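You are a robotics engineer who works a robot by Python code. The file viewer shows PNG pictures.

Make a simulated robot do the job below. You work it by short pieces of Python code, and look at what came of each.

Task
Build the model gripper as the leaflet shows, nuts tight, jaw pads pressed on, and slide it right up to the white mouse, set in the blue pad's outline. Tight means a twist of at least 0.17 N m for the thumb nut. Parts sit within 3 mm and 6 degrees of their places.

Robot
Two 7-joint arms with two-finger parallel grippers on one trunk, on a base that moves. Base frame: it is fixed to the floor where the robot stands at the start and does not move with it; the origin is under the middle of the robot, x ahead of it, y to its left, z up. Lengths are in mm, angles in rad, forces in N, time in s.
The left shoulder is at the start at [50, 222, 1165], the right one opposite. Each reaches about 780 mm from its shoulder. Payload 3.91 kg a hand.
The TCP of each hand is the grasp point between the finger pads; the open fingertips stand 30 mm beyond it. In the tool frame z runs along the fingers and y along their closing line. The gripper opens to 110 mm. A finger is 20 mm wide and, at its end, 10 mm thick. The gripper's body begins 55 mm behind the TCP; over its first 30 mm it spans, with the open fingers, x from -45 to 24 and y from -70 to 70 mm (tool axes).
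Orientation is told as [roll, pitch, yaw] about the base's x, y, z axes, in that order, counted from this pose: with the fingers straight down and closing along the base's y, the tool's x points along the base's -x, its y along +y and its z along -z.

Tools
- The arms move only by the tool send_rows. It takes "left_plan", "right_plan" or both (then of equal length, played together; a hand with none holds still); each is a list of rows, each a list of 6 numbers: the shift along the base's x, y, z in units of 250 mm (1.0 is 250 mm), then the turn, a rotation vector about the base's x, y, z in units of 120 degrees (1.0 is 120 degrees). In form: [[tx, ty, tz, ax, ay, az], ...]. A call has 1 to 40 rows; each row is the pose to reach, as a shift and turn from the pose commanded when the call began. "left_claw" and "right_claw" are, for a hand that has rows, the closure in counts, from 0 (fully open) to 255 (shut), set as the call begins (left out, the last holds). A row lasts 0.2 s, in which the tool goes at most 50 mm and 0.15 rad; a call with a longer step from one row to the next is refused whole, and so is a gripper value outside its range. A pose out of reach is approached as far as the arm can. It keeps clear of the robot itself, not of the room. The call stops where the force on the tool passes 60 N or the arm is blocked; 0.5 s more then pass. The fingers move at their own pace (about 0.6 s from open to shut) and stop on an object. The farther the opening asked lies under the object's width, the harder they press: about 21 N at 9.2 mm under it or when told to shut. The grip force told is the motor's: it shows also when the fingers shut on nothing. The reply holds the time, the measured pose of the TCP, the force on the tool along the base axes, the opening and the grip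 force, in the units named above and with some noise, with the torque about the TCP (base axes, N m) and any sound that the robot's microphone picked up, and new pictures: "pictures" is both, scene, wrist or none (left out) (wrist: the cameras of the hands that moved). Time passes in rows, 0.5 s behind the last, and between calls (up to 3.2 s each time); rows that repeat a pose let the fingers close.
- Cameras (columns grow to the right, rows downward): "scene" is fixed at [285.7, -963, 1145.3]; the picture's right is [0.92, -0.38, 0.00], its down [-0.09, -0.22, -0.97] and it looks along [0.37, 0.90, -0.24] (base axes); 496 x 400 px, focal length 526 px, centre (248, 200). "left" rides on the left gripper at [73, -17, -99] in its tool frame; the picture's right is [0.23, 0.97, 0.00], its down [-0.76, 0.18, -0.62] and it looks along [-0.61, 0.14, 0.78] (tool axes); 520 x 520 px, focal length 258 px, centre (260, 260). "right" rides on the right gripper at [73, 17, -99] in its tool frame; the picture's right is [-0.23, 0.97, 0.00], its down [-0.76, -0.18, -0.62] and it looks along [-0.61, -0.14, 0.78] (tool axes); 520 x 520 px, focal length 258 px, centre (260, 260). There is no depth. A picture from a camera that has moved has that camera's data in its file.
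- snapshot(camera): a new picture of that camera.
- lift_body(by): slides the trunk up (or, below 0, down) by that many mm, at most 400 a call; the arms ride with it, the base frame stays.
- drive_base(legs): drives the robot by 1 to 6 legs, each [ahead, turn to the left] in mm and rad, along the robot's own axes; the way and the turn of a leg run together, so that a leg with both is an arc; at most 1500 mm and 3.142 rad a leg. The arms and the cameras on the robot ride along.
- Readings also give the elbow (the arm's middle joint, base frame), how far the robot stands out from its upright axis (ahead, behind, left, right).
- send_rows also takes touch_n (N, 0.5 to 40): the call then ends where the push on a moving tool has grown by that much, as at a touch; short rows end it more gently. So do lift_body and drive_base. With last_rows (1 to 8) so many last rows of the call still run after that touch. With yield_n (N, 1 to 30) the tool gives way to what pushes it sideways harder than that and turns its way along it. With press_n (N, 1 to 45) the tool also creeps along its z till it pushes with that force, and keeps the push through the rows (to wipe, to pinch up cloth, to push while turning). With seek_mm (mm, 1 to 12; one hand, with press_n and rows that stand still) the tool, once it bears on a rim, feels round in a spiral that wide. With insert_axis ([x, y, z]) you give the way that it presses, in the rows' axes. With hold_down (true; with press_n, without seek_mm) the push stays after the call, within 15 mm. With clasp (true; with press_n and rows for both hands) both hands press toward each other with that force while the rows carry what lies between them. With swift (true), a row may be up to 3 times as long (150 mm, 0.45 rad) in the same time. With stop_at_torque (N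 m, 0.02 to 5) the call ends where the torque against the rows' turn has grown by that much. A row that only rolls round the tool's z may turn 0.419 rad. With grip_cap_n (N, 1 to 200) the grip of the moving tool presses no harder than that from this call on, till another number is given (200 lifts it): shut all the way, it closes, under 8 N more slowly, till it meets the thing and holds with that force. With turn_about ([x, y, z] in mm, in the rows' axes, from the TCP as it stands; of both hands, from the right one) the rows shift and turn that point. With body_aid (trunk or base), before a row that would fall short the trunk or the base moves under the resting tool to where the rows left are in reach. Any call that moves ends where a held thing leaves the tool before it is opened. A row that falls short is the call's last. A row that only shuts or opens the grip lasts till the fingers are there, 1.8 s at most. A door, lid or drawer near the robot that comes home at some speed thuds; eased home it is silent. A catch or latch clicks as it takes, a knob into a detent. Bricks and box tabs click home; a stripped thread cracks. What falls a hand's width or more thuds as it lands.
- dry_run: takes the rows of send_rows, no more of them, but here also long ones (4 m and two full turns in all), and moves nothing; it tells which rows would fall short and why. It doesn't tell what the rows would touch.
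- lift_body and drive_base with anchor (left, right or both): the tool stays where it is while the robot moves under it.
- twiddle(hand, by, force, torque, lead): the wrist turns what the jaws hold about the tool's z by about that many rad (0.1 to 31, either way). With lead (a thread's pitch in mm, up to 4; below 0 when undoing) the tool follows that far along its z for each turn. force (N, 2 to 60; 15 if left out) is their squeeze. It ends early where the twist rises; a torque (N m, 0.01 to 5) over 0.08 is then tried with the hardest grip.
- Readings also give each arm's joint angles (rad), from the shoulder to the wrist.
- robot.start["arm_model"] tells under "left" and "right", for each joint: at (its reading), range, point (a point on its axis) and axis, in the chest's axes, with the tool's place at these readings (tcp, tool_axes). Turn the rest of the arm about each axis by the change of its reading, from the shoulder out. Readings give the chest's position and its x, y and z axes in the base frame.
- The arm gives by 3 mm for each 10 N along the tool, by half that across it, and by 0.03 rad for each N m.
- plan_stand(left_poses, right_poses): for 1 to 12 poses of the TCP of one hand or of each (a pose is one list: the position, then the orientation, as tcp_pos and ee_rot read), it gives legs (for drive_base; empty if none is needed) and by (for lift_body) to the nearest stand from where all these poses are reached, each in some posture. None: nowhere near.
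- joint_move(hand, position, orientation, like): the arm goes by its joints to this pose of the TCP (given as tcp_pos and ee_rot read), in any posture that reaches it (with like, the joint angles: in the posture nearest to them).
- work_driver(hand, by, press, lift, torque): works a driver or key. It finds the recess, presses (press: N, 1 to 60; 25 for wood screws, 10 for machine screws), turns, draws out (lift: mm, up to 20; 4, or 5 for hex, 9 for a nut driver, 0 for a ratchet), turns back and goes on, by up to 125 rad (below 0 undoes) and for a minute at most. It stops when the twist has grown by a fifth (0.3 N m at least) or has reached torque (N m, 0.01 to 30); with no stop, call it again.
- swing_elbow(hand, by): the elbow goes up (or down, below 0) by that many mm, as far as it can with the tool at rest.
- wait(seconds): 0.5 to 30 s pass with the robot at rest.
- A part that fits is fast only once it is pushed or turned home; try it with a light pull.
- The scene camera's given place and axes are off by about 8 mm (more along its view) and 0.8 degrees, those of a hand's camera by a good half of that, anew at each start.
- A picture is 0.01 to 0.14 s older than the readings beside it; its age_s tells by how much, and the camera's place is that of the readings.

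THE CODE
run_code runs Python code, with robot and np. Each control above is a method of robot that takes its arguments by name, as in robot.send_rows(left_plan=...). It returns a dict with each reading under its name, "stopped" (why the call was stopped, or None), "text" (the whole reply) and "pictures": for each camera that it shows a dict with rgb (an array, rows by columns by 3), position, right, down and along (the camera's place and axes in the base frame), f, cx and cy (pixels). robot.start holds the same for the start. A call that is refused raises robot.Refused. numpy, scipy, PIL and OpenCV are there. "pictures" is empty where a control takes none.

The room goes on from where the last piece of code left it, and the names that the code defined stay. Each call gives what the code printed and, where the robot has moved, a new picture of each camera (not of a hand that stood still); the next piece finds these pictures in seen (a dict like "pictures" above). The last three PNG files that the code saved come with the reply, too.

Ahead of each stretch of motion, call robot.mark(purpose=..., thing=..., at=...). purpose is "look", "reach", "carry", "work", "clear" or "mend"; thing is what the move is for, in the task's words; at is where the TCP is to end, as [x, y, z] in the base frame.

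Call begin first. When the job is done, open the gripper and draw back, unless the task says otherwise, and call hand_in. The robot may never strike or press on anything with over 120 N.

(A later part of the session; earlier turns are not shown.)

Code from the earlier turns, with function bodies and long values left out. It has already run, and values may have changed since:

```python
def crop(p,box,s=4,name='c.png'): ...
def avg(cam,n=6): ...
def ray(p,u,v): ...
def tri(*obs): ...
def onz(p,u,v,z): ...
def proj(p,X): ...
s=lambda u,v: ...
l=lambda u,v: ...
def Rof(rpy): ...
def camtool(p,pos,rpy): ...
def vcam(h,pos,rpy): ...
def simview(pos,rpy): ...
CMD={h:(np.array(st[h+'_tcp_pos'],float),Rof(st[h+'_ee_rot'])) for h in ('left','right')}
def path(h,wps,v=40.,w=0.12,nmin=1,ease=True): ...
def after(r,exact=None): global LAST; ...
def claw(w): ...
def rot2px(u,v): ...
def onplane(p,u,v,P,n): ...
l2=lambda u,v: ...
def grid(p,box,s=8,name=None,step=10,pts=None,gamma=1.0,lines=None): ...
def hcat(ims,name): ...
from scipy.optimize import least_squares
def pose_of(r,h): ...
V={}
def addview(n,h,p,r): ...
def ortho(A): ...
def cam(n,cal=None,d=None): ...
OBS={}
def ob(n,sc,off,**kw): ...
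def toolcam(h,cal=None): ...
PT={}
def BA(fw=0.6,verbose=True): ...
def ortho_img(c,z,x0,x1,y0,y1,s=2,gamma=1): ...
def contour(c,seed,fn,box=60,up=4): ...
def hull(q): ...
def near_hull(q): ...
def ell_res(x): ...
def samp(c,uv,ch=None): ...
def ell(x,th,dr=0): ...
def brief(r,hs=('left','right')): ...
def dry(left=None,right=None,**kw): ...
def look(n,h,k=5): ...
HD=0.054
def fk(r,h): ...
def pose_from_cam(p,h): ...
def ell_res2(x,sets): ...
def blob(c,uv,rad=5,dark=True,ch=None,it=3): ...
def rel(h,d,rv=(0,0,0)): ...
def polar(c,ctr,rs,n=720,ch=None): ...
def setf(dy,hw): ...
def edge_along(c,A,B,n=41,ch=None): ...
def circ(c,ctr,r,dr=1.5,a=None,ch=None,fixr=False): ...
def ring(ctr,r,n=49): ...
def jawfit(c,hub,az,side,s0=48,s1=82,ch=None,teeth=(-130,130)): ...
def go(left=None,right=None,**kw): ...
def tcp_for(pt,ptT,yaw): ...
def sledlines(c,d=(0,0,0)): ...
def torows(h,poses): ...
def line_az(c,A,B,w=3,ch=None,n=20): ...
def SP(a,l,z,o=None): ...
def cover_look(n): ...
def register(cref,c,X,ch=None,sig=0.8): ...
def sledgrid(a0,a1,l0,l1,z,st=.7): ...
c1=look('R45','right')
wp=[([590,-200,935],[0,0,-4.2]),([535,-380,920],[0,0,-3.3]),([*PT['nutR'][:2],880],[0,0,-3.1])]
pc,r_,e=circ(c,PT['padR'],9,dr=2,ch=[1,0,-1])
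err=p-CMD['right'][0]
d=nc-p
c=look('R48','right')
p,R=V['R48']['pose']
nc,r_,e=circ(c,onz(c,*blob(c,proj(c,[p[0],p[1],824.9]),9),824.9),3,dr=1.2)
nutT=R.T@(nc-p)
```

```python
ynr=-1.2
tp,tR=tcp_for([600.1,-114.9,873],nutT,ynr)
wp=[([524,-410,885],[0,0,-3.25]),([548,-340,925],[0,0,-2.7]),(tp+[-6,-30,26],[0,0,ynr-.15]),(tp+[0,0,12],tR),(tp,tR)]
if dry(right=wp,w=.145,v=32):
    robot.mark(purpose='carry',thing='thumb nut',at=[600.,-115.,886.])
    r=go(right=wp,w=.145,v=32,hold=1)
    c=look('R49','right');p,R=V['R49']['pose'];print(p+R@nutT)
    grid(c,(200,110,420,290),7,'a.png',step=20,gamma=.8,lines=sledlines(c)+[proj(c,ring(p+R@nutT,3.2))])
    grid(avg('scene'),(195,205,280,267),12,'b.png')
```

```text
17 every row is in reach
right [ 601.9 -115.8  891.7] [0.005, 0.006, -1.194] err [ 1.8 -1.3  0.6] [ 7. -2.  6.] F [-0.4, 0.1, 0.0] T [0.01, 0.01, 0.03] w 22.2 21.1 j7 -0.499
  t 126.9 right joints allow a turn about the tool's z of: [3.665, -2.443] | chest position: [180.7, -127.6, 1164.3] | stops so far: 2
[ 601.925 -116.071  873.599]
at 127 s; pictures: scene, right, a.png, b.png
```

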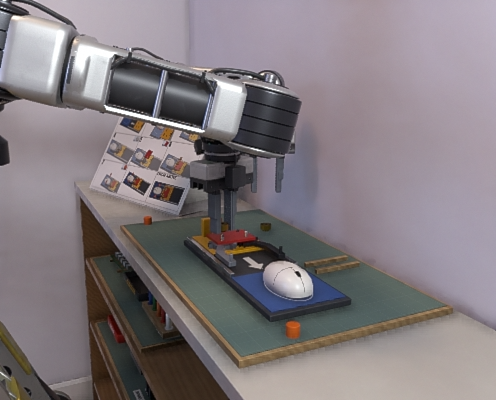

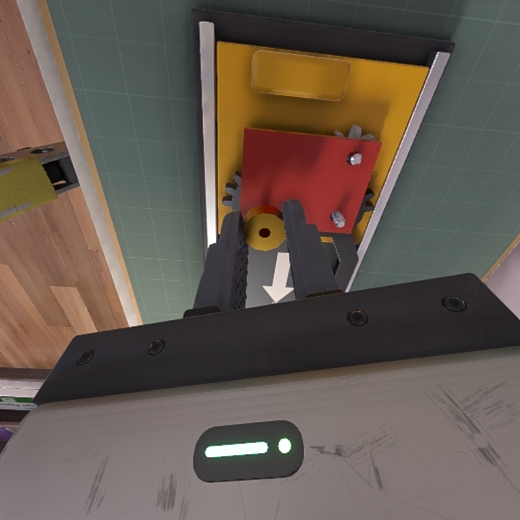

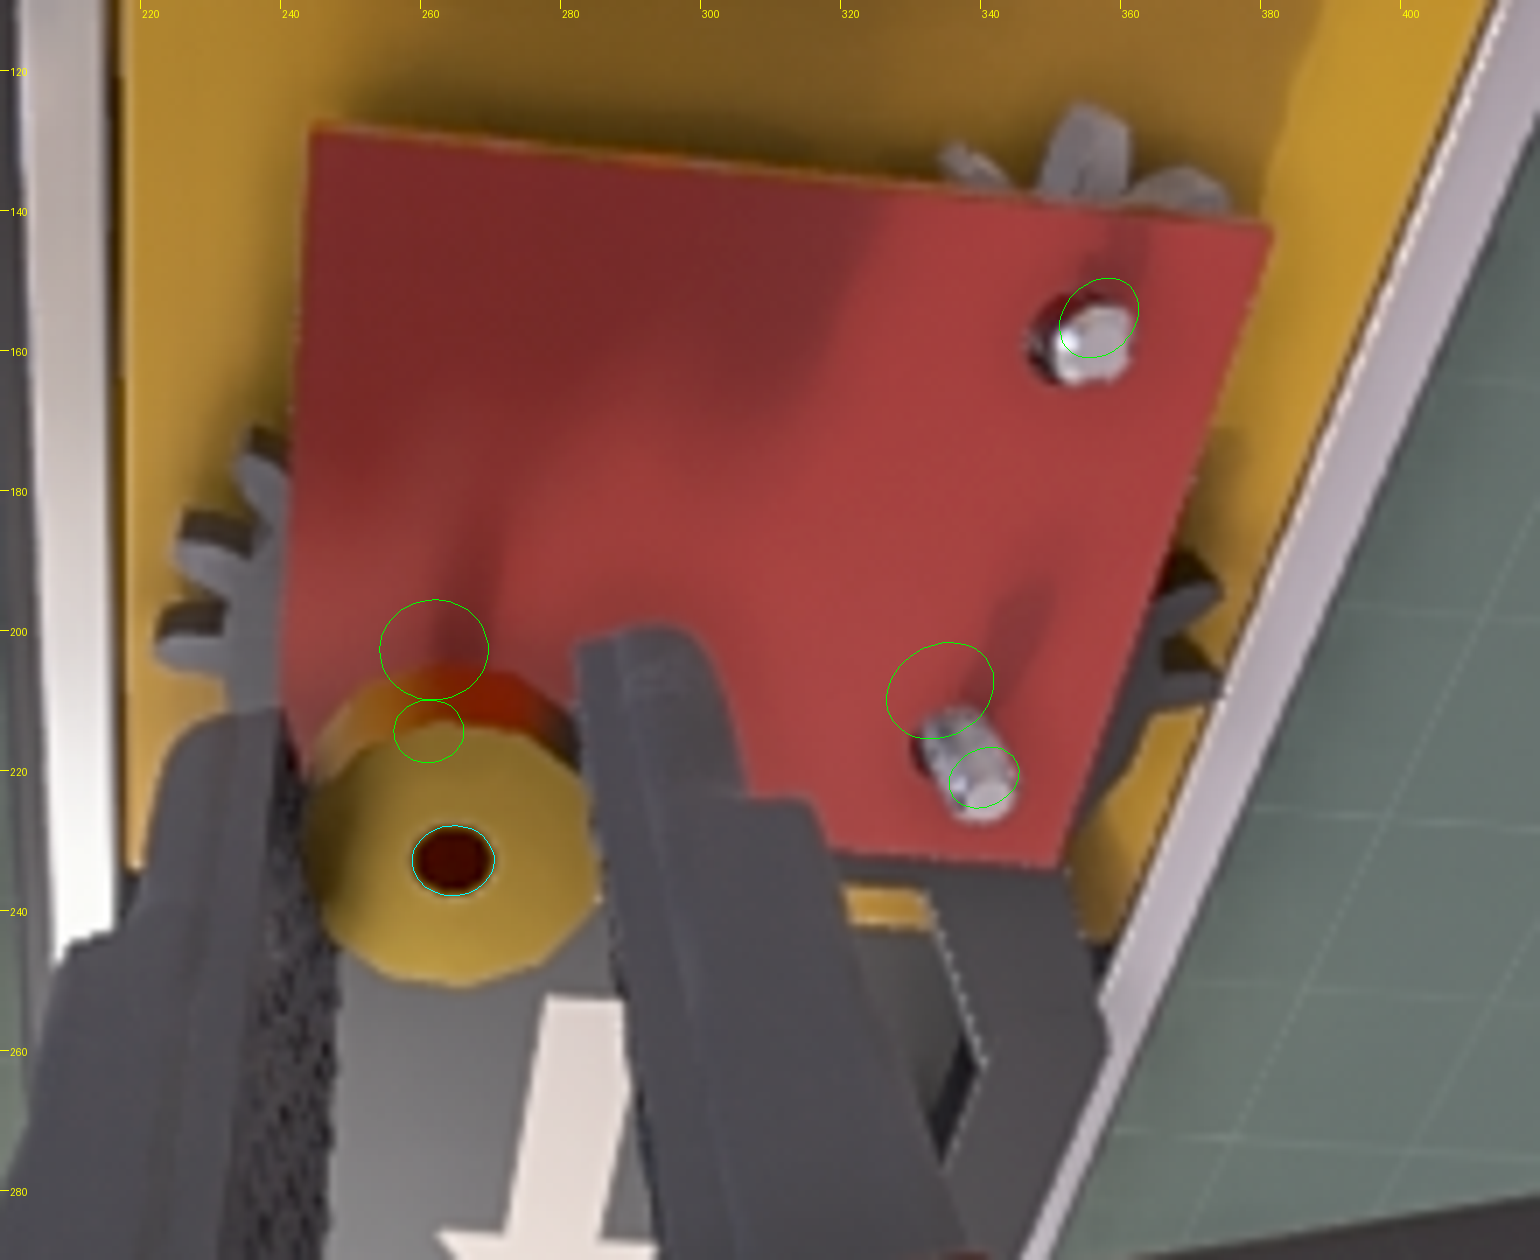

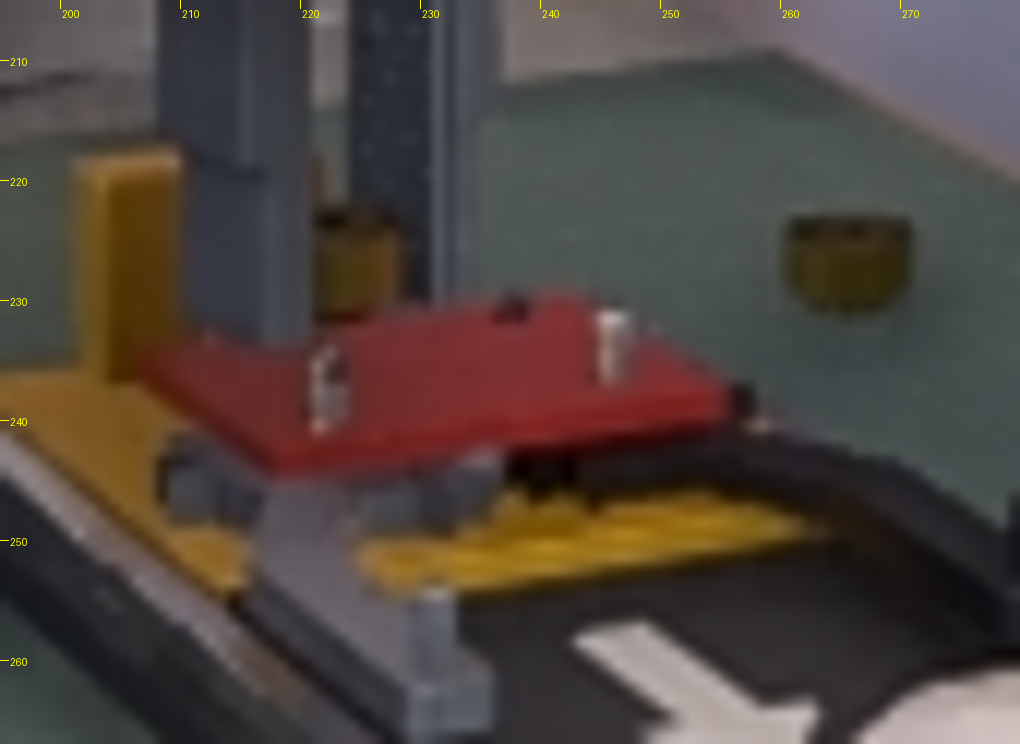

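```python
MODEL=dict(studF=(0,24.37,855.2),studN=(0,-24.37,855.2),pin=(-36.7,24.37,848.5),kRN=(-47.7,-38.1,845),kRF=(-47.7,38.1,845),kFF=(11.1,38.1,845),kFN=(11.1,-38.1,845))
def locate(c,sc,off,**kw):
    def pts(x,ks):
        f=np.array([np.sin(x[3]),-np.cos(x[3]),0]);l=np.array([np.cos(x[3]),np.sin(x[3]),0])
        return np.array([np.array([x[0],x[1],x[2]+MODEL[k][2]])+f*MODEL[k][0]+l*MODEL[k][1] for k in ks])
    uv=np.array(list(kw.values()))/sc+off
    so=least_squares(lambda x:np.r_[((proj(c,pts(x,kw))-uv)/.4).ravel(),x[2]/1.2,(x[3]-HD)/.004],[624,-113,0,HD])
    print('sled',so.x,'res',(so.fun[:-2]*.4).round(1));return dict(zip(MODEL,pts(so.x,MODEL)))
Q=locate(c,7,(200,110),studF=(987,799),pin=(1101,341),kRN=(310,128),kRF=(1274,228),kFF=(1057,866))
d=Q['studN']-(p+R@nutT);print(d)
r=go(right=[rel('right',[d[0]+.4,d[1]-.3,-1.5],[-.004,0,0]),rel('right',[d[0]+.4,d[1]-.3,-10],[-.004,0,0])],v=1.2,touch_n=2.)
c=look('R50','right');p,R=V['R50']['pose'];print(p+R@nutT)
grid(c,(200,110,420,290),7,'a.png',step=20,gamma=.8,lines=[proj(c,ring(p+R@nutT,3.2))])
grid(avg('scene'),(195,205,280,267),12,'b.png')
```

```text
sled [ 625.715 -117.098   -1.776    0.062] res [-1.   0.5 -2.   2.7  0.5 -0.5  2.1 -1.5  0.3 -1.2]
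[ -0.533  -2.542 -20.176]
right [ 599.5 -118.1  887.4] [-0.001, 0.001, -1.197] err [-0.5 -0.8  0. ] [5. 1. 3.] F [0.2, 0.5, 0.9] T [-0.02, 0.03, 0.03] w 22.2 21.1 j7 -0.499
  t 128.8 right joints allow a turn about the tool's z of: [3.665, -2.443] | chest position: [180.7, -127.7, 1164.3] | stops so far: 2 | stopped in row 7 (right hand): the force on the tool changed by as much as was asked; the commanded pose now lies on the row's line, as far along as the tool got
[ 599.456 -118.495  869.301]
at 129 s; pictures: scene, right, a.png, b.png
```

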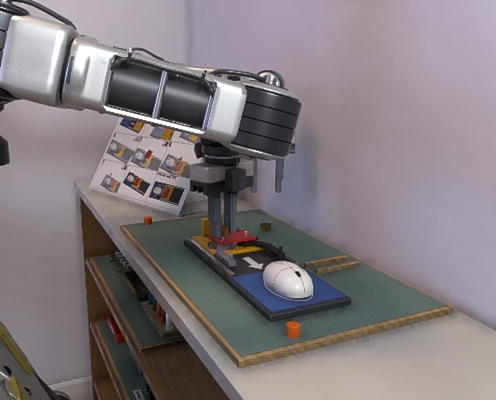

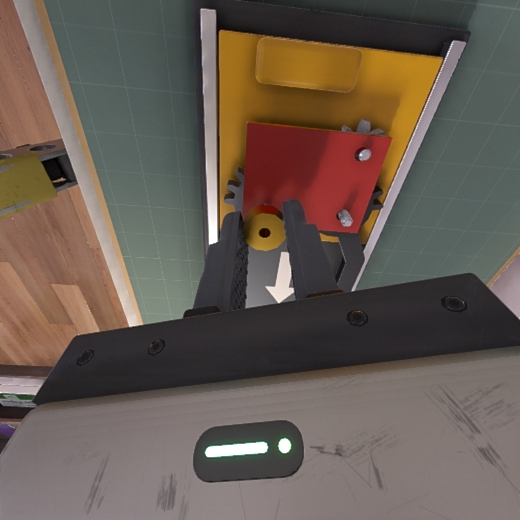

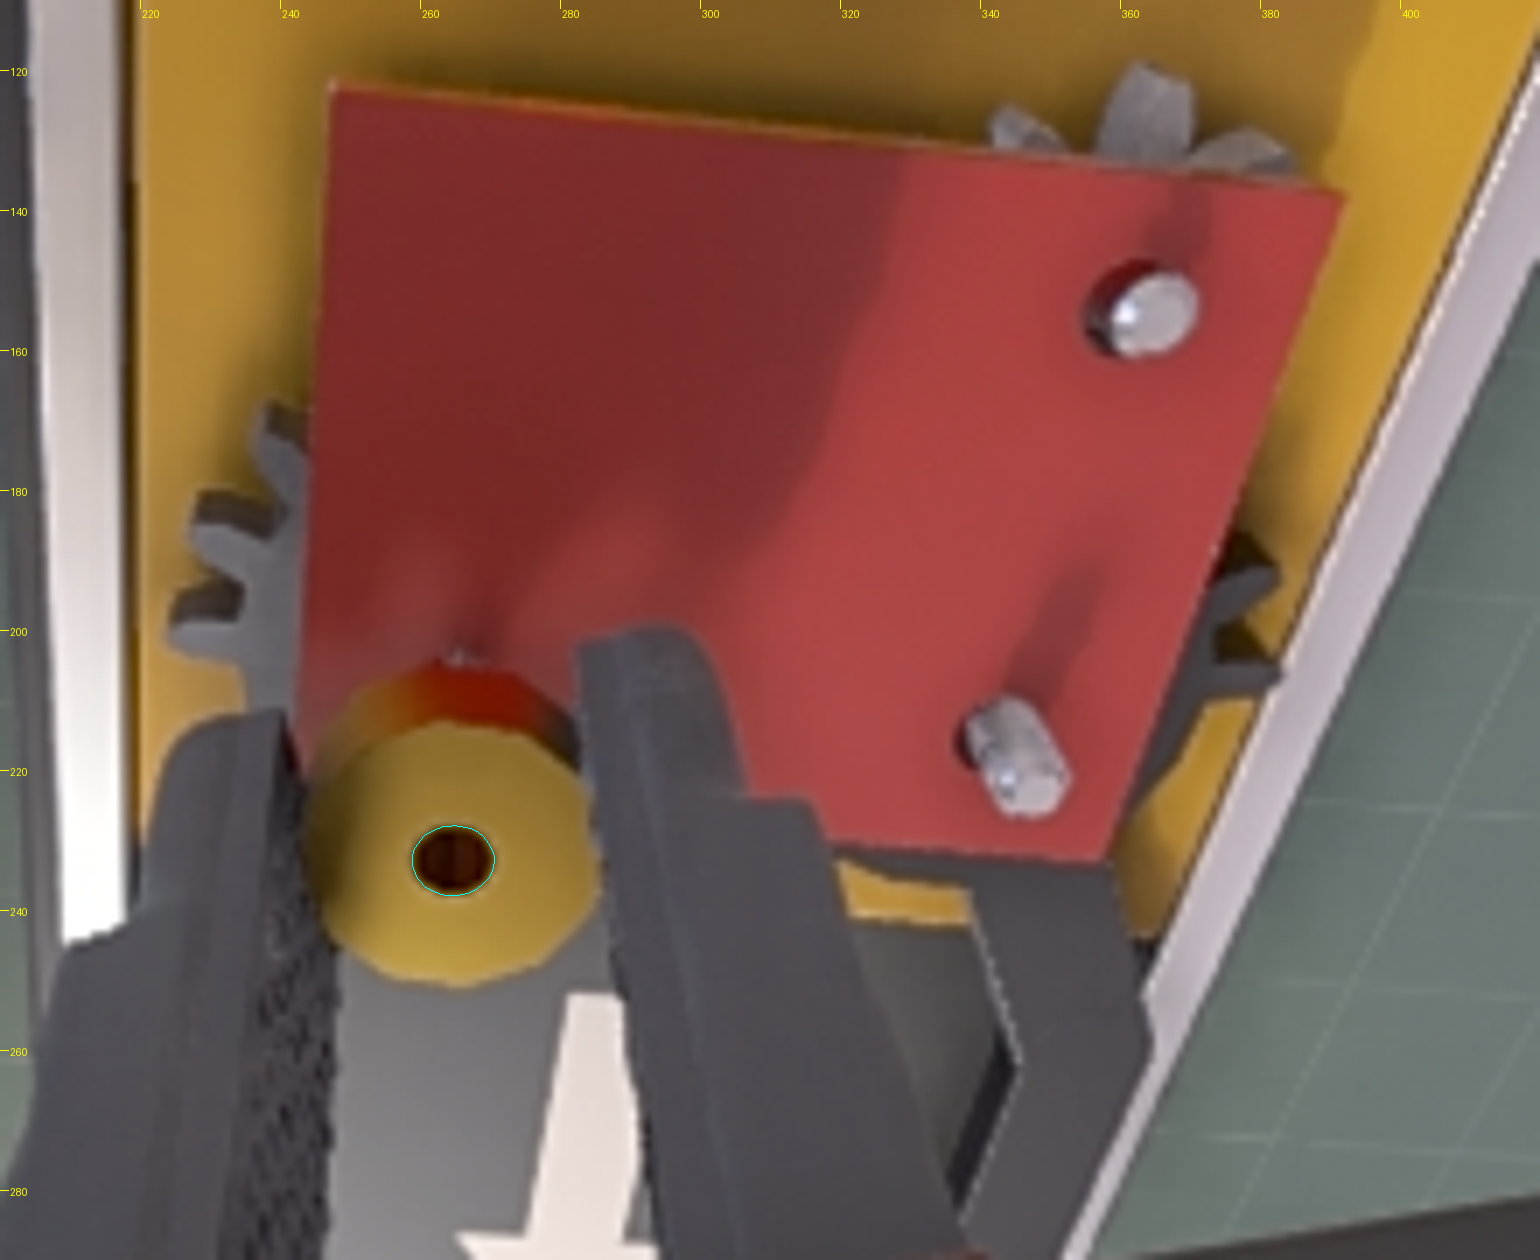

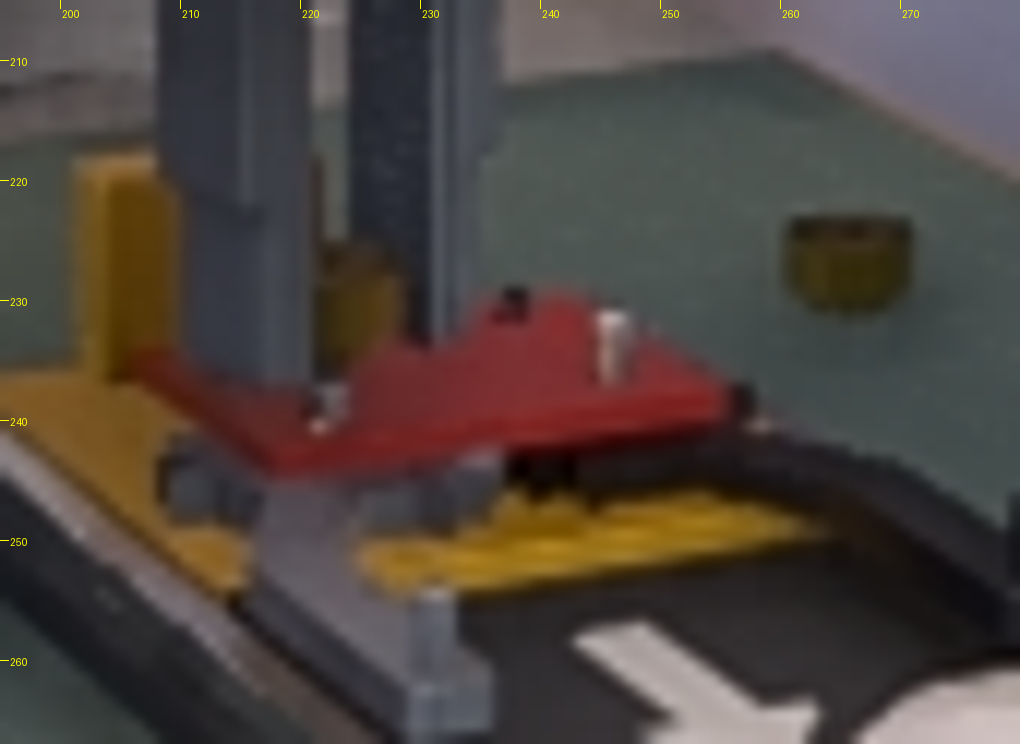

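```python
MODEL.update(kRN=(-46.1,-38.1,845),kRF=(-46.1,38.1,845),kFF=(12.,38.1,845),kFN=(12.,-38.1,845))
Q=locate(c,7,(200,110),studF=(1033,792),pin=(1163,313),kRN=(330,85),kRF=(1350,191),kFF=(1103,862))
nc=onz(c,*proj(c,p+R@nutT),Q['studN'][2]+14.0);print(Q['studN'],nc,Q['studN']-nc, Q['studN']-(p+R@nutT))
print('stud base edge',onz(c,200+462/7,110+646/7,Q['kRN'][2]))
grid(c,(235,185,295,255),14,'a.png',gamma=.7,lines=[proj(c,ring([*Q['studN'][:2],Q['kRN'][2]],3.1))])
```

```text
sled [ 623.906 -114.295    0.453    0.055] res [-0.5 -0.3 -1.5  0.8  0.   0.   1.7 -0.1  0.2 -0.7]
[ 599.574 -115.645  855.653] [ 599.414 -118.276  869.653] [  0.16   2.63 -14.  ] [  0.117   2.85  -13.649]
stud base edge [ 599.592 -111.727  845.453]
at 129 s; pictures: a.png
```

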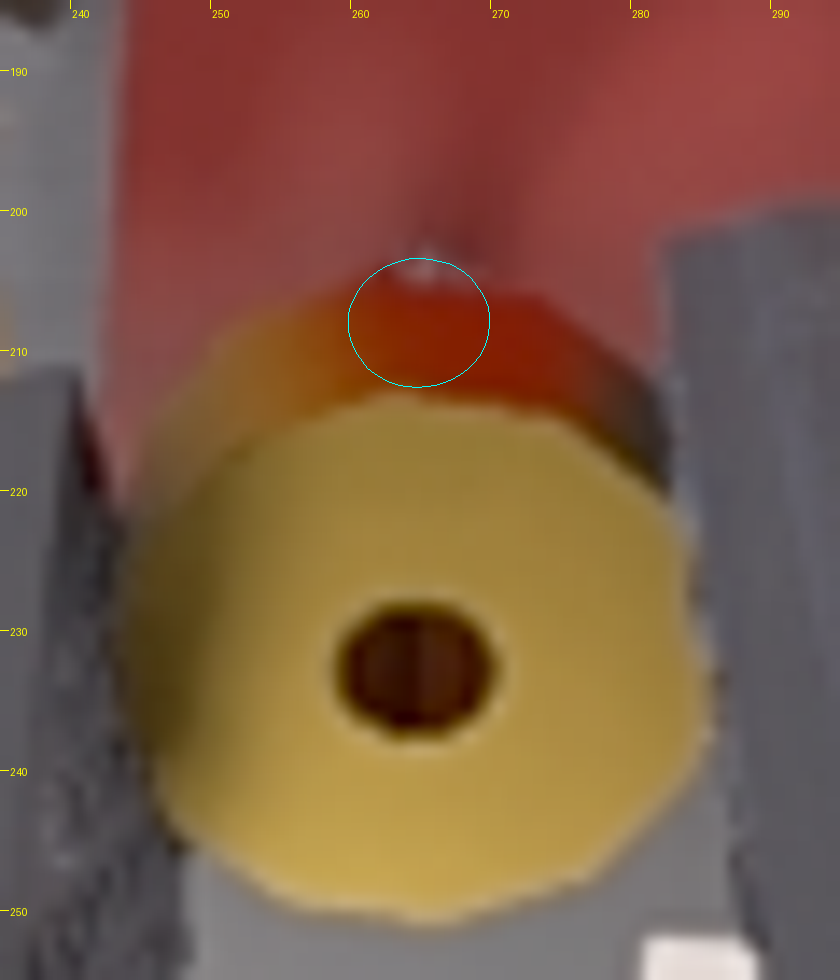

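```python
XC=np.vstack([sledgrid(-55,-25,-45,45,845),sledgrid(-25,15,15,45,845)])
r=go(right=[rel('right',[.15,2.6,0])],nmin=7,ease=False,hold=5,press_n=2.)
c=look('R51','right');p,R=V['R51']['pose'];t,e=register(cam('R50'),c,XC);print(t,e,'offset',Q['studN']+t-(p+R@nutT))
hcat([grid(c,(225,140,385,270),6,gamma=.7),grid(avg('scene'),(200,210,260,260),12)],'a.png')
```

```text
right [ 600.2 -117.   881.1] [-0.001, 0.001, -1.197] err [0. 0. 0.] [0. 0. 0.] F [0.2, -0.1, -0.2] T [0.01, -0.01, 0.01] w 22.2 20.8 j7 -0.501
  t 131.5 left_mean force: [0.15, 0.0, 0.06] | right_mean force: [0.15, 0.2, -0.38] | right joints allow a turn about the tool's z of: [3.665, -2.443] | chest position: [180.8, -127.7, 1164.3] | stops so far: 2
[-0.043 -1.143 -1.249] 0.058074301338939295 offset [-0.625  0.607 -8.598]
at 132 s; pictures: scene, right, a.png
```

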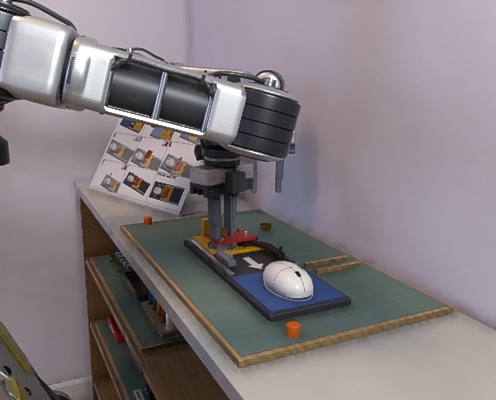

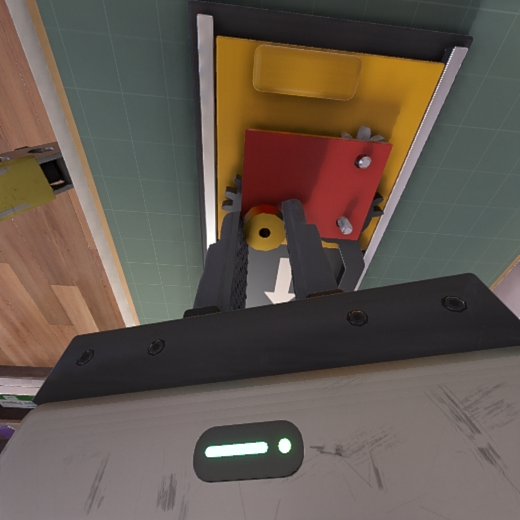

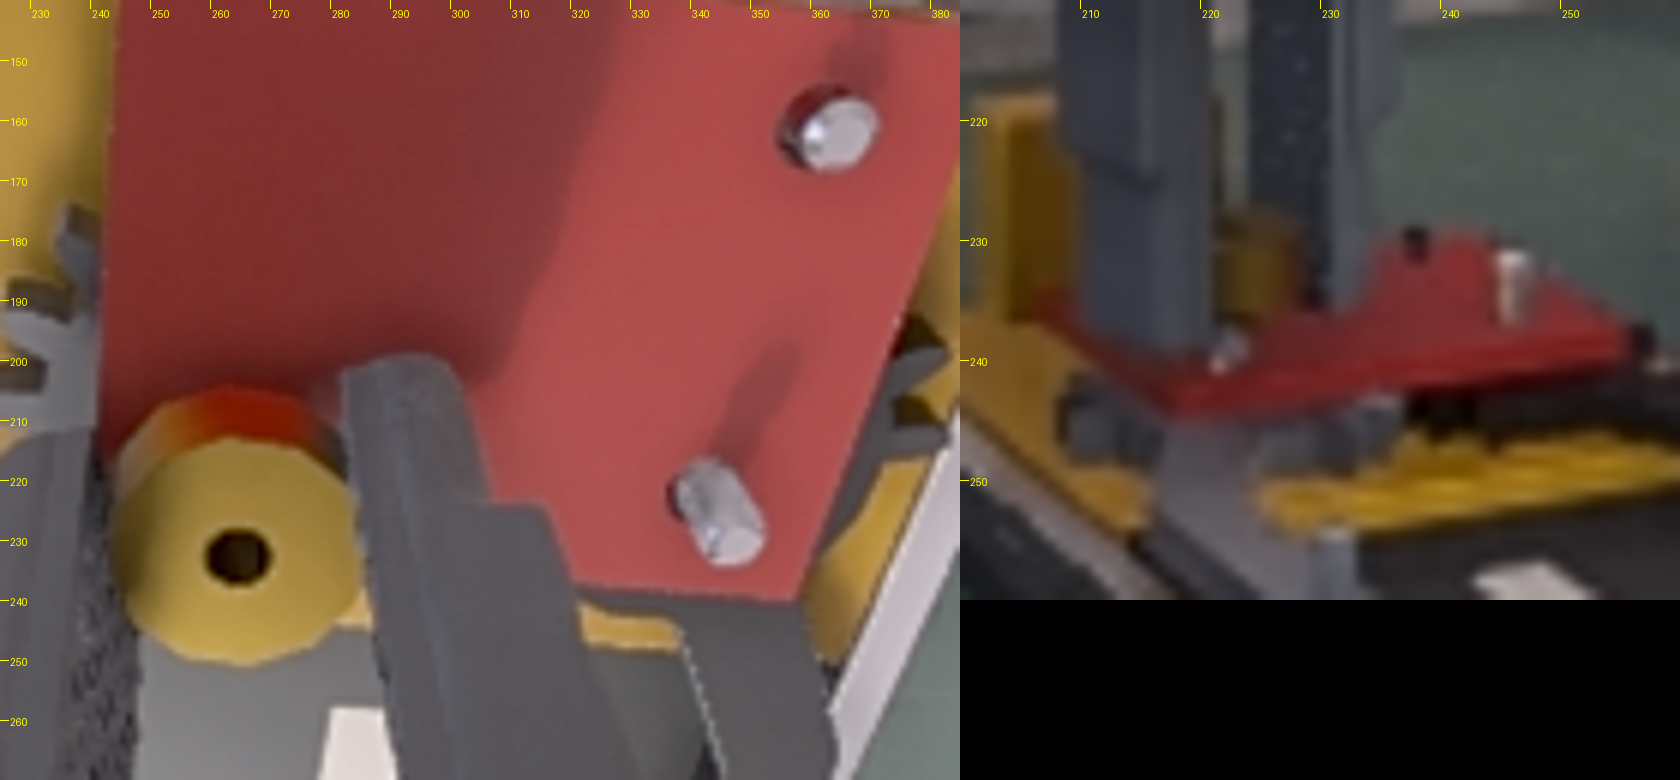

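```python
r=go(right=[rel('right',[0,0,-6])],v=1.2,touch_n=3.)
c=look('R52','right');p,R=V['R52']['pose'];t,e=register(cam('R50'),c,XC);print(t,e,'offset',Q['studN']+t-(p+R@nutT))
hcat([grid(c,(225,140,385,270),6,gamma=.7),grid(avg('scene'),(200,210,260,260),12)],'a.png')
```

```text
right [ 601.2 -116.6  878.7] [-0.001, 0.001, -1.197] err [1.  0.4 0. ] [0. 0. 0.] F [0.6, -1.1, -0.5] T [0.0, 0.03, 0.0] w 22.2 21.3 j7 -0.504
  t 133.0 right joints allow a turn about the tool's z of: [3.665, -2.443] | chest position: [180.8, -127.7, 1164.3] | stops so far: 2 | stopped in row 5 (right hand): the force on the tool changed by as much as was asked; the commanded pose now lies on the row's line, as far along as the tool got
[ 0.698 -0.583 -0.276] 0.0707715909739284 offset [-0.884  0.767 -5.225]
at 133 s; pictures: scene, right, a.png
```

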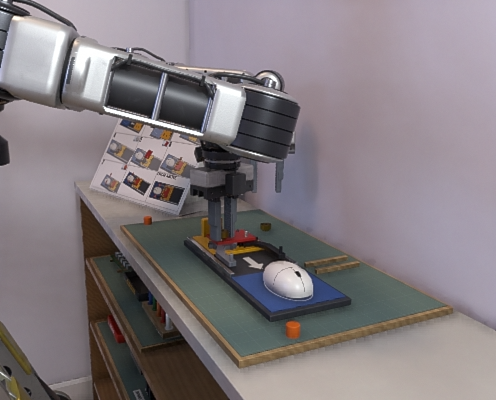

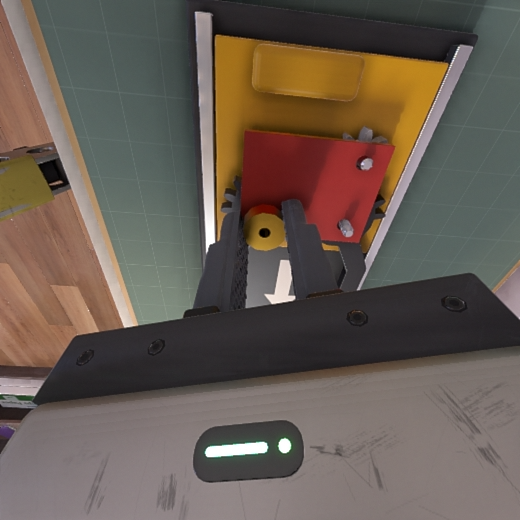

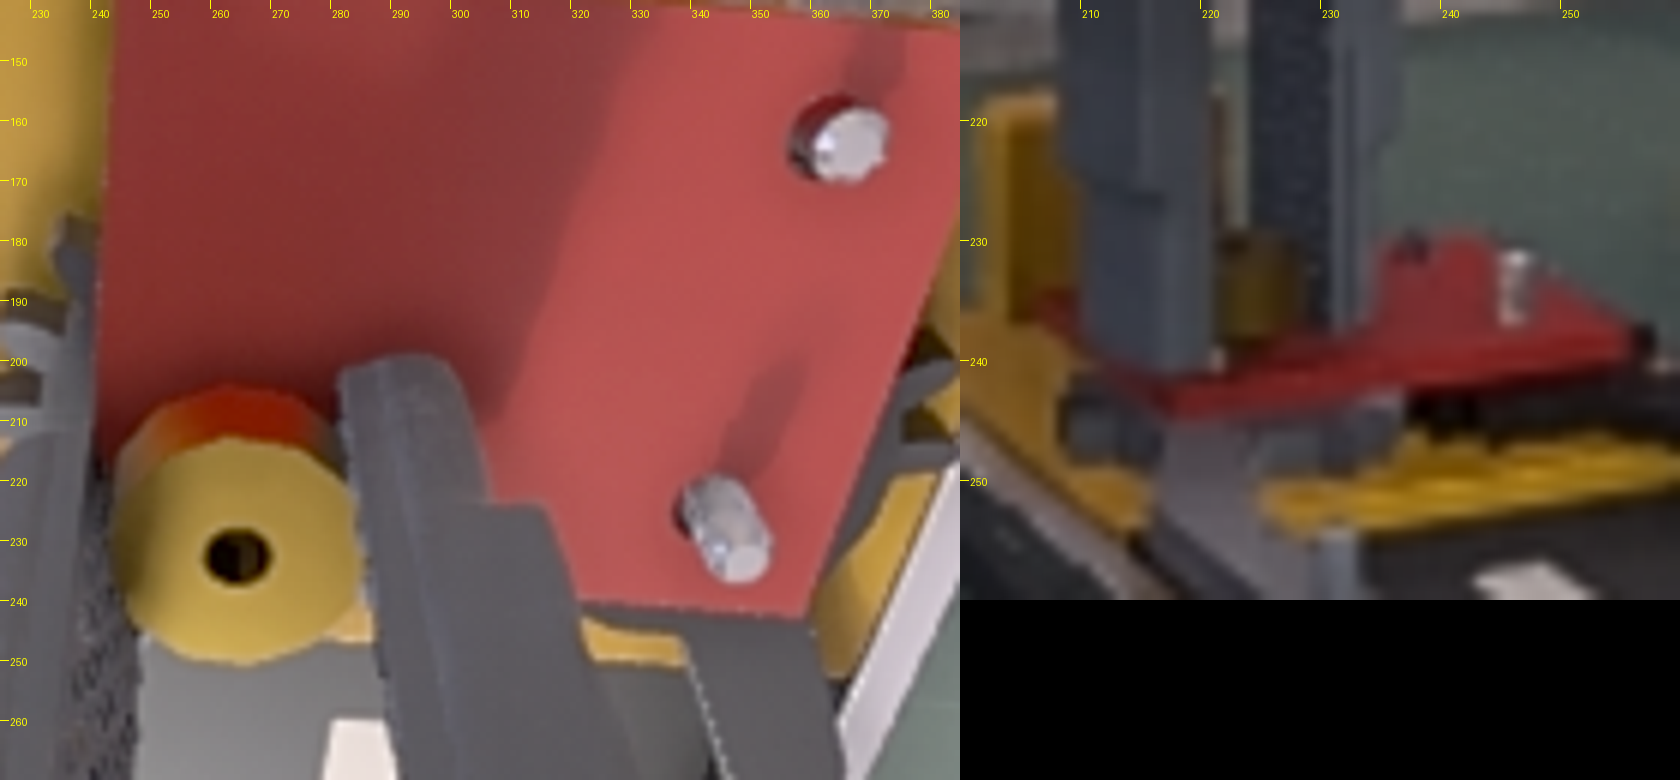

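```python
def roll_rows(h,ang,step=.3,dz=0,hold=0):
    n=int(np.ceil(abs(ang)/step));z=CMD[h][1][:,2]
    rows=[[0,0,dz*(i+1)/n/250,*map(float,z*ang*(i+1)/n/(2*np.pi/3))] for i in range(n)]
    return rows+[rows[-1]]*hold
def roll(h,ang,step=.3,dz=0,hold=0,w=None,**kw):
    a={h+'_plan':roll_rows(h,ang,step,dz,hold)}
    if w is not None:a[h+'_claw']=claw(w)
    z=CMD[h][1][:,2];tgt=rel(h,[0,0,dz],z*ang)
    r=robot.send_rows(**a,**kw);after(r,{h:None if (r['stopped'] or 'press_n' in kw) else tgt});brief(r,[h]);return r
robot.mark(purpose='work',thing='thumb nut',at=[600.,-116.,878.])
r=roll('right',3.1,step=.28,press_n=2.5,stop_at_torque=.12,hold=2,grip_cap_n=200)
c=look('R53','right')
hcat([grid(c,(150,140,350,290),5,gamma=.7),grid(avg('scene'),(200,210,260,260),10)],'a.png')
```

```text
right [ 600.8 -117.   878.2] [-0.002, -0.004, 1.984] err [0. 0. 0.] [0. 0. 0.] F [0.2, 0.8, 2.7] T [-0.02, 0.02, 0.04] w 22.2 20.9 j7 2.506
  t 136.1 left_mean force: [0.24, 0.21, 0.16] | right_mean force: [0.28, 0.63, 1.56] | right joints allow a turn about the tool's z of: [0.698, -5.585] | chest position: [180.6, -127.7, 1164.3] | stops so far: 2
at 136 s; pictures: scene, right, a.png
```

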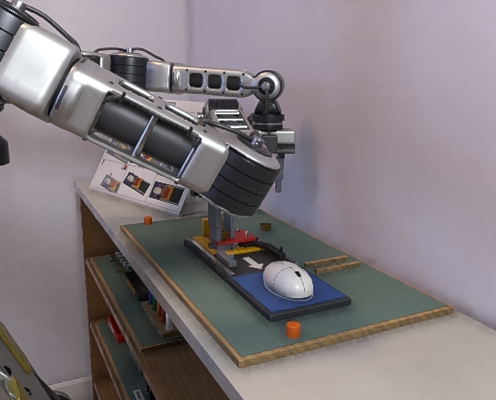

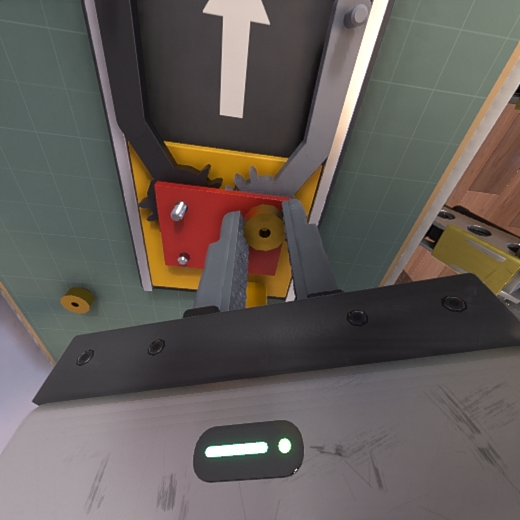

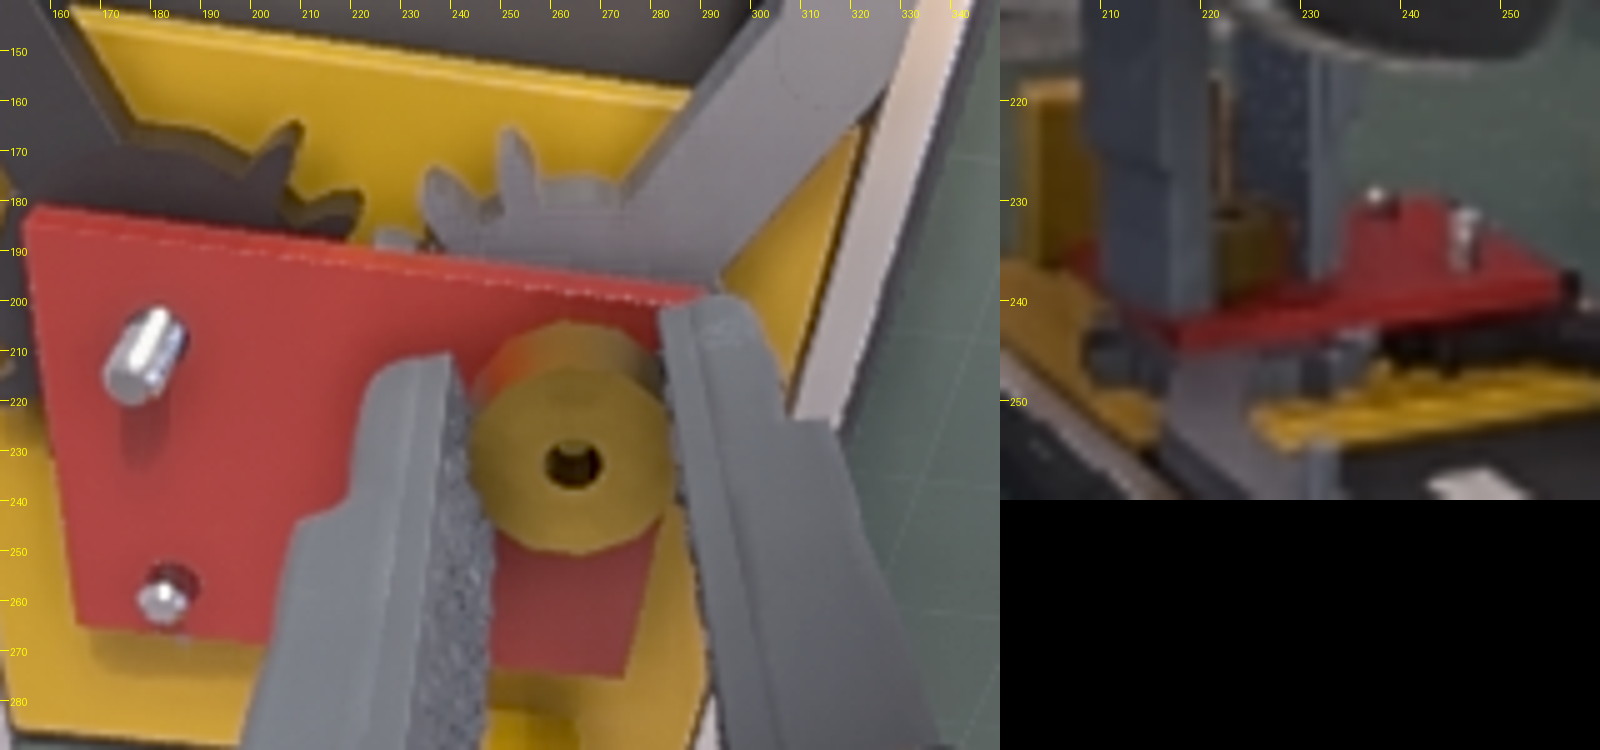

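```python
r=go(right=[rel('right',[0,0,.5])],rw=32)
r=roll('right',-np.pi,step=.38,dz=2.8)
r=robot.twiddle(hand='right',by=20,force=15,torque=0.24,lead=1.0);after(r,{'right':None});brief(r,['right'])
c=look('R54','right')
hcat([grid(c,(150,140,350,290),5,gamma=.7),grid(avg('scene'),(200,210,260,260),10)],'a.png')
```

```text
right [ 600.1 -117.9  877.6] [-0.001, -0.003, 1.983] err [-0.7 -0.9 -1.1] [-1.  1. -1.] F [-0.2, -0.8, -0.5] T [0.02, 0.03, 0.03] w 32.0 0.1 j7 2.506
  t 136.7 right joints allow a turn about the tool's z of: [0.698, -5.585] | chest position: [180.7, -127.7, 1164.3] | stops so far: 2
right [ 600.3 -118.3  881.7] [0.01, 0.002, -1.155] err [-0.5 -1.3  0.2] [ 1. -8.  3.] F [-0.6, -0.4, -0.1] T [0.02, -0.04, 0.0] w 32.0 0.0 j7 -0.539
  t 138.9 right joints allow a turn about the tool's z of: [3.84, -2.443] | chest position: [180.8, -127.7, 1164.3] | stops so far: 2
right [ 600.5 -119.4  878.8] [0.004, 0.015, -1.602] err [0. 0. 0.] [0. 0. 0.] F [0.2, 0.7, -0.2] T [0.0, 0.03, -0.01] w 35.2 0.1 j7 -0.103
  t 180.6 left_mean force: [-0.11, 0.19, 0.17] | right_mean force: [-0.29, 0.1, 0.06] | chest position: [180.7, -127.7, 1164.3] | stops so far: 2 | fingers rolled: 16.074 | strokes: 8 | stopped: the twist at the wrist rose to the torque asked for
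at 181 s; pictures: scene, right, a.png
```

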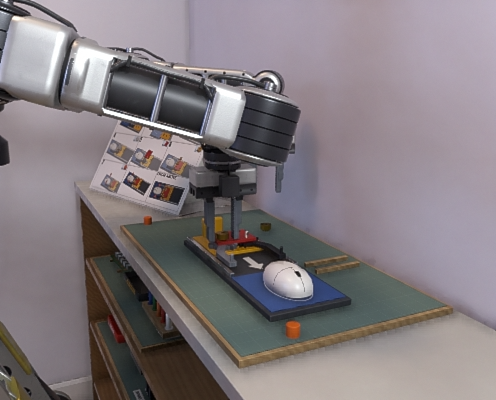

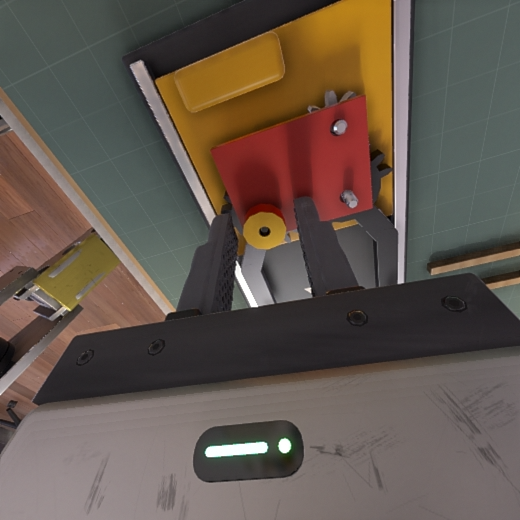

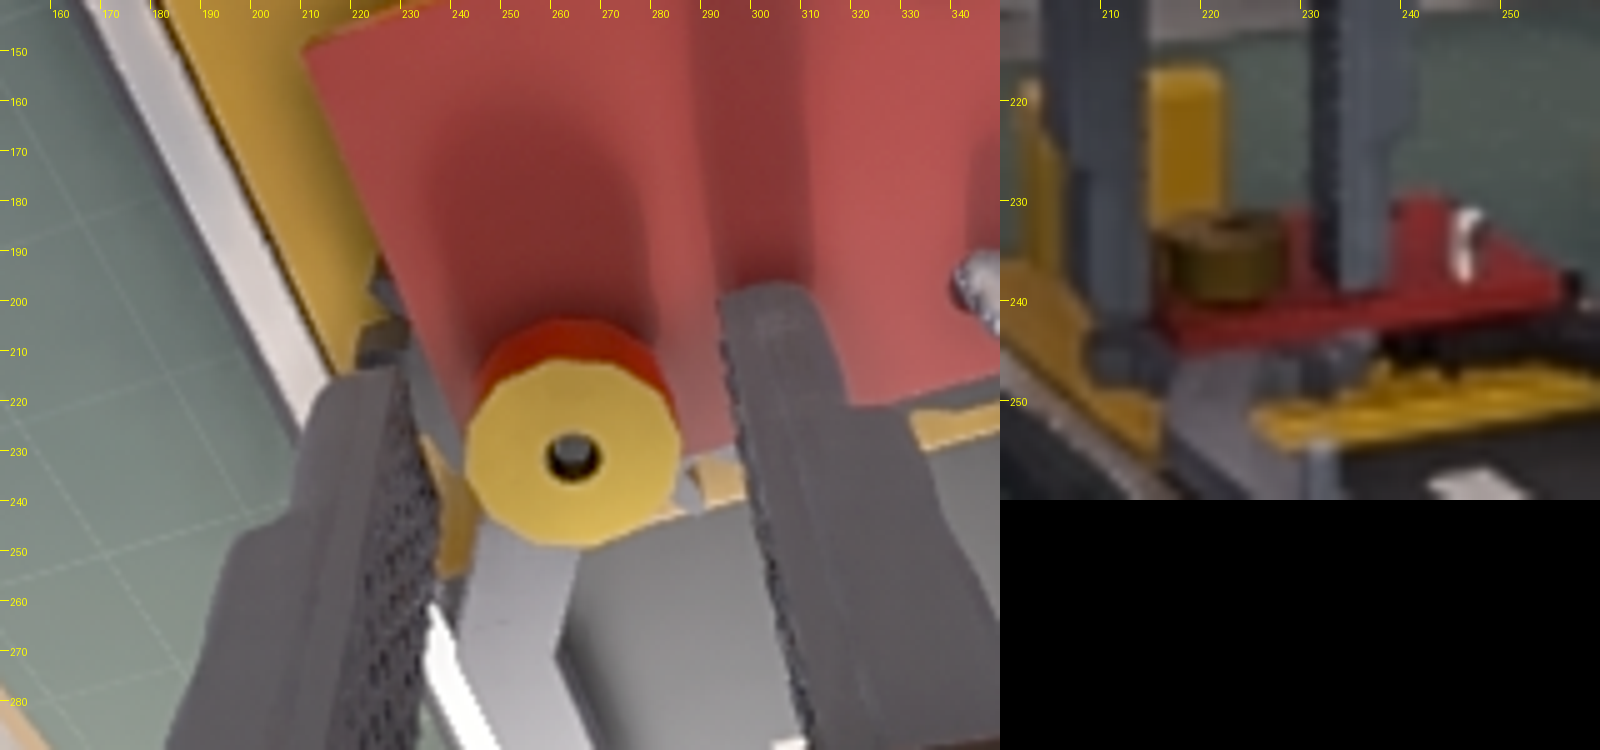

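```python
robot.mark(purpose='clear',thing='thumb nut',at=[600,-122,925])
r=go(right=[rel('right',[0,0,22]),([600,-135,930],[0,0,-1.55])],v=25);c1=look('R55','right')
robot.mark(purpose='reach',thing='jaw pad',at=[585.5,-425.5,880])
r=go(right=[([588,-380,925],[0,0,-1.55]),([585.5,-425.5,880],[0,0,-1.55])],rw=34);c2=look('R56','right')
robot.mark(purpose='reach',thing='thumb nut',at=[745,9,844])
c=look('L57','left');p,R=V['L57']['pose'];nc=onz(c,*blob(c,proj(c,PT['nutF']),7),824.9);d=nc-p;print(d)
r=go(left=[rel('left',[d[0],d[1],-55],[0,0,.05]),rel('left',[d[0],d[1],-80.5],[0,0,.05])],v=18)
c=look('L58','left');p,R=V['L58']['pose'];nc,r_,e=circ(c,onz(c,*blob(c,proj(c,nc),9),824.9),3,dr=1.2);print(nc,r_,e,R.T@(nc-p));d=nc-p
r=go(left=[rel('left',[.7*d[0],.7*d[1],0])],lw=0,grip_cap_n=200,hold=3)
c=look('L59','left');p,R=V['L59']['pose'];nc,r_,e=circ(c,onz(c,*blob(c,proj(c,[p[0],p[1],824.9]),9),824.9),3,dr=1.2);nutT=R.T@(nc-p);print(nc,r_,e,nutT)
grid(c,(200,170,330,290),8,'a.png',lines=[proj(c,ring(nc,3)),proj(c,ring(nc,12))])
ortho_img(c1,839,555,700,-225,-50,7,gamma=.7).save('b.png')
```

```text
right [ 599.8 -136.2  929.2] [0.0, 0.0, -1.551] err [-0.2 -1.2 -0.8] [ 0. -0. -1.] F [0.5, -0.4, -0.2] T [0.02, 0.03, 0.01] w 35.2 0.0 j7 -0.147
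  t 181.8 right joints allow a turn about the tool's z of: [3.316, -2.793] | chest position: [180.7, -127.6, 1164.3] | stops so far: 2
right [ 586.1 -426.4  877.6] [-0.002, 0.0, -1.549] err [ 0.6 -0.9 -2.4] [-0.  2.  1.] F [0.5, -0.3, 0.4] T [-0.03, -0.02, 0.04] w 35.2 0.0 j7 -0.789
  t 183.9 right joints allow a turn about the tool's z of: [3.665, -2.094] | chest position: [180.7, -127.7, 1164.3] | stops so far: 2
[   0.568   -0.612 -101.6  ]
left [745.2   8.7 847.4] [-0.007, -0.003, -1.831] err [-0.7 -0.1  2.9] [-1.  8.  2.] F [-0.5, -1.1, 0.1] T [-0.01, -0.02, 0.03] w 40.7 0.1 j7 1.794
  t 185.5 left joints allow a turn about the tool's z of: [4.712, -1.222] | chest position: [180.7, -127.7, 1164.3] | stops so far: 2
[746.037   9.486 824.9  ] 3.096873600567921 0.05163123918816237 [ 1.043  0.764 22.492]
left [745.7  10.1 847.1] [-0.005, -0.001, -1.832] err [-0.8  0.8  2.6] [0. 5. 1.] F [-0.3, 0.7, 0.6] T [0.04, 0.0, 0.04] w 22.8 20.7 j7 1.785
  t 186.7 left_mean force: [0.14, 0.26, -0.03] | right_mean force: [0.18, -0.12, -0.02] | left joints allow a turn about the tool's z of: [4.712, -1.222] | chest position: [180.8, -127.7, 1164.3] | stops so far: 2
[745.506   9.957 824.9  ] 3.082164908204002 0.035594303297647345 [-0.166 -0.039 22.201]
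at 187 s; pictures: scene, right, left, a.png, b.png
```

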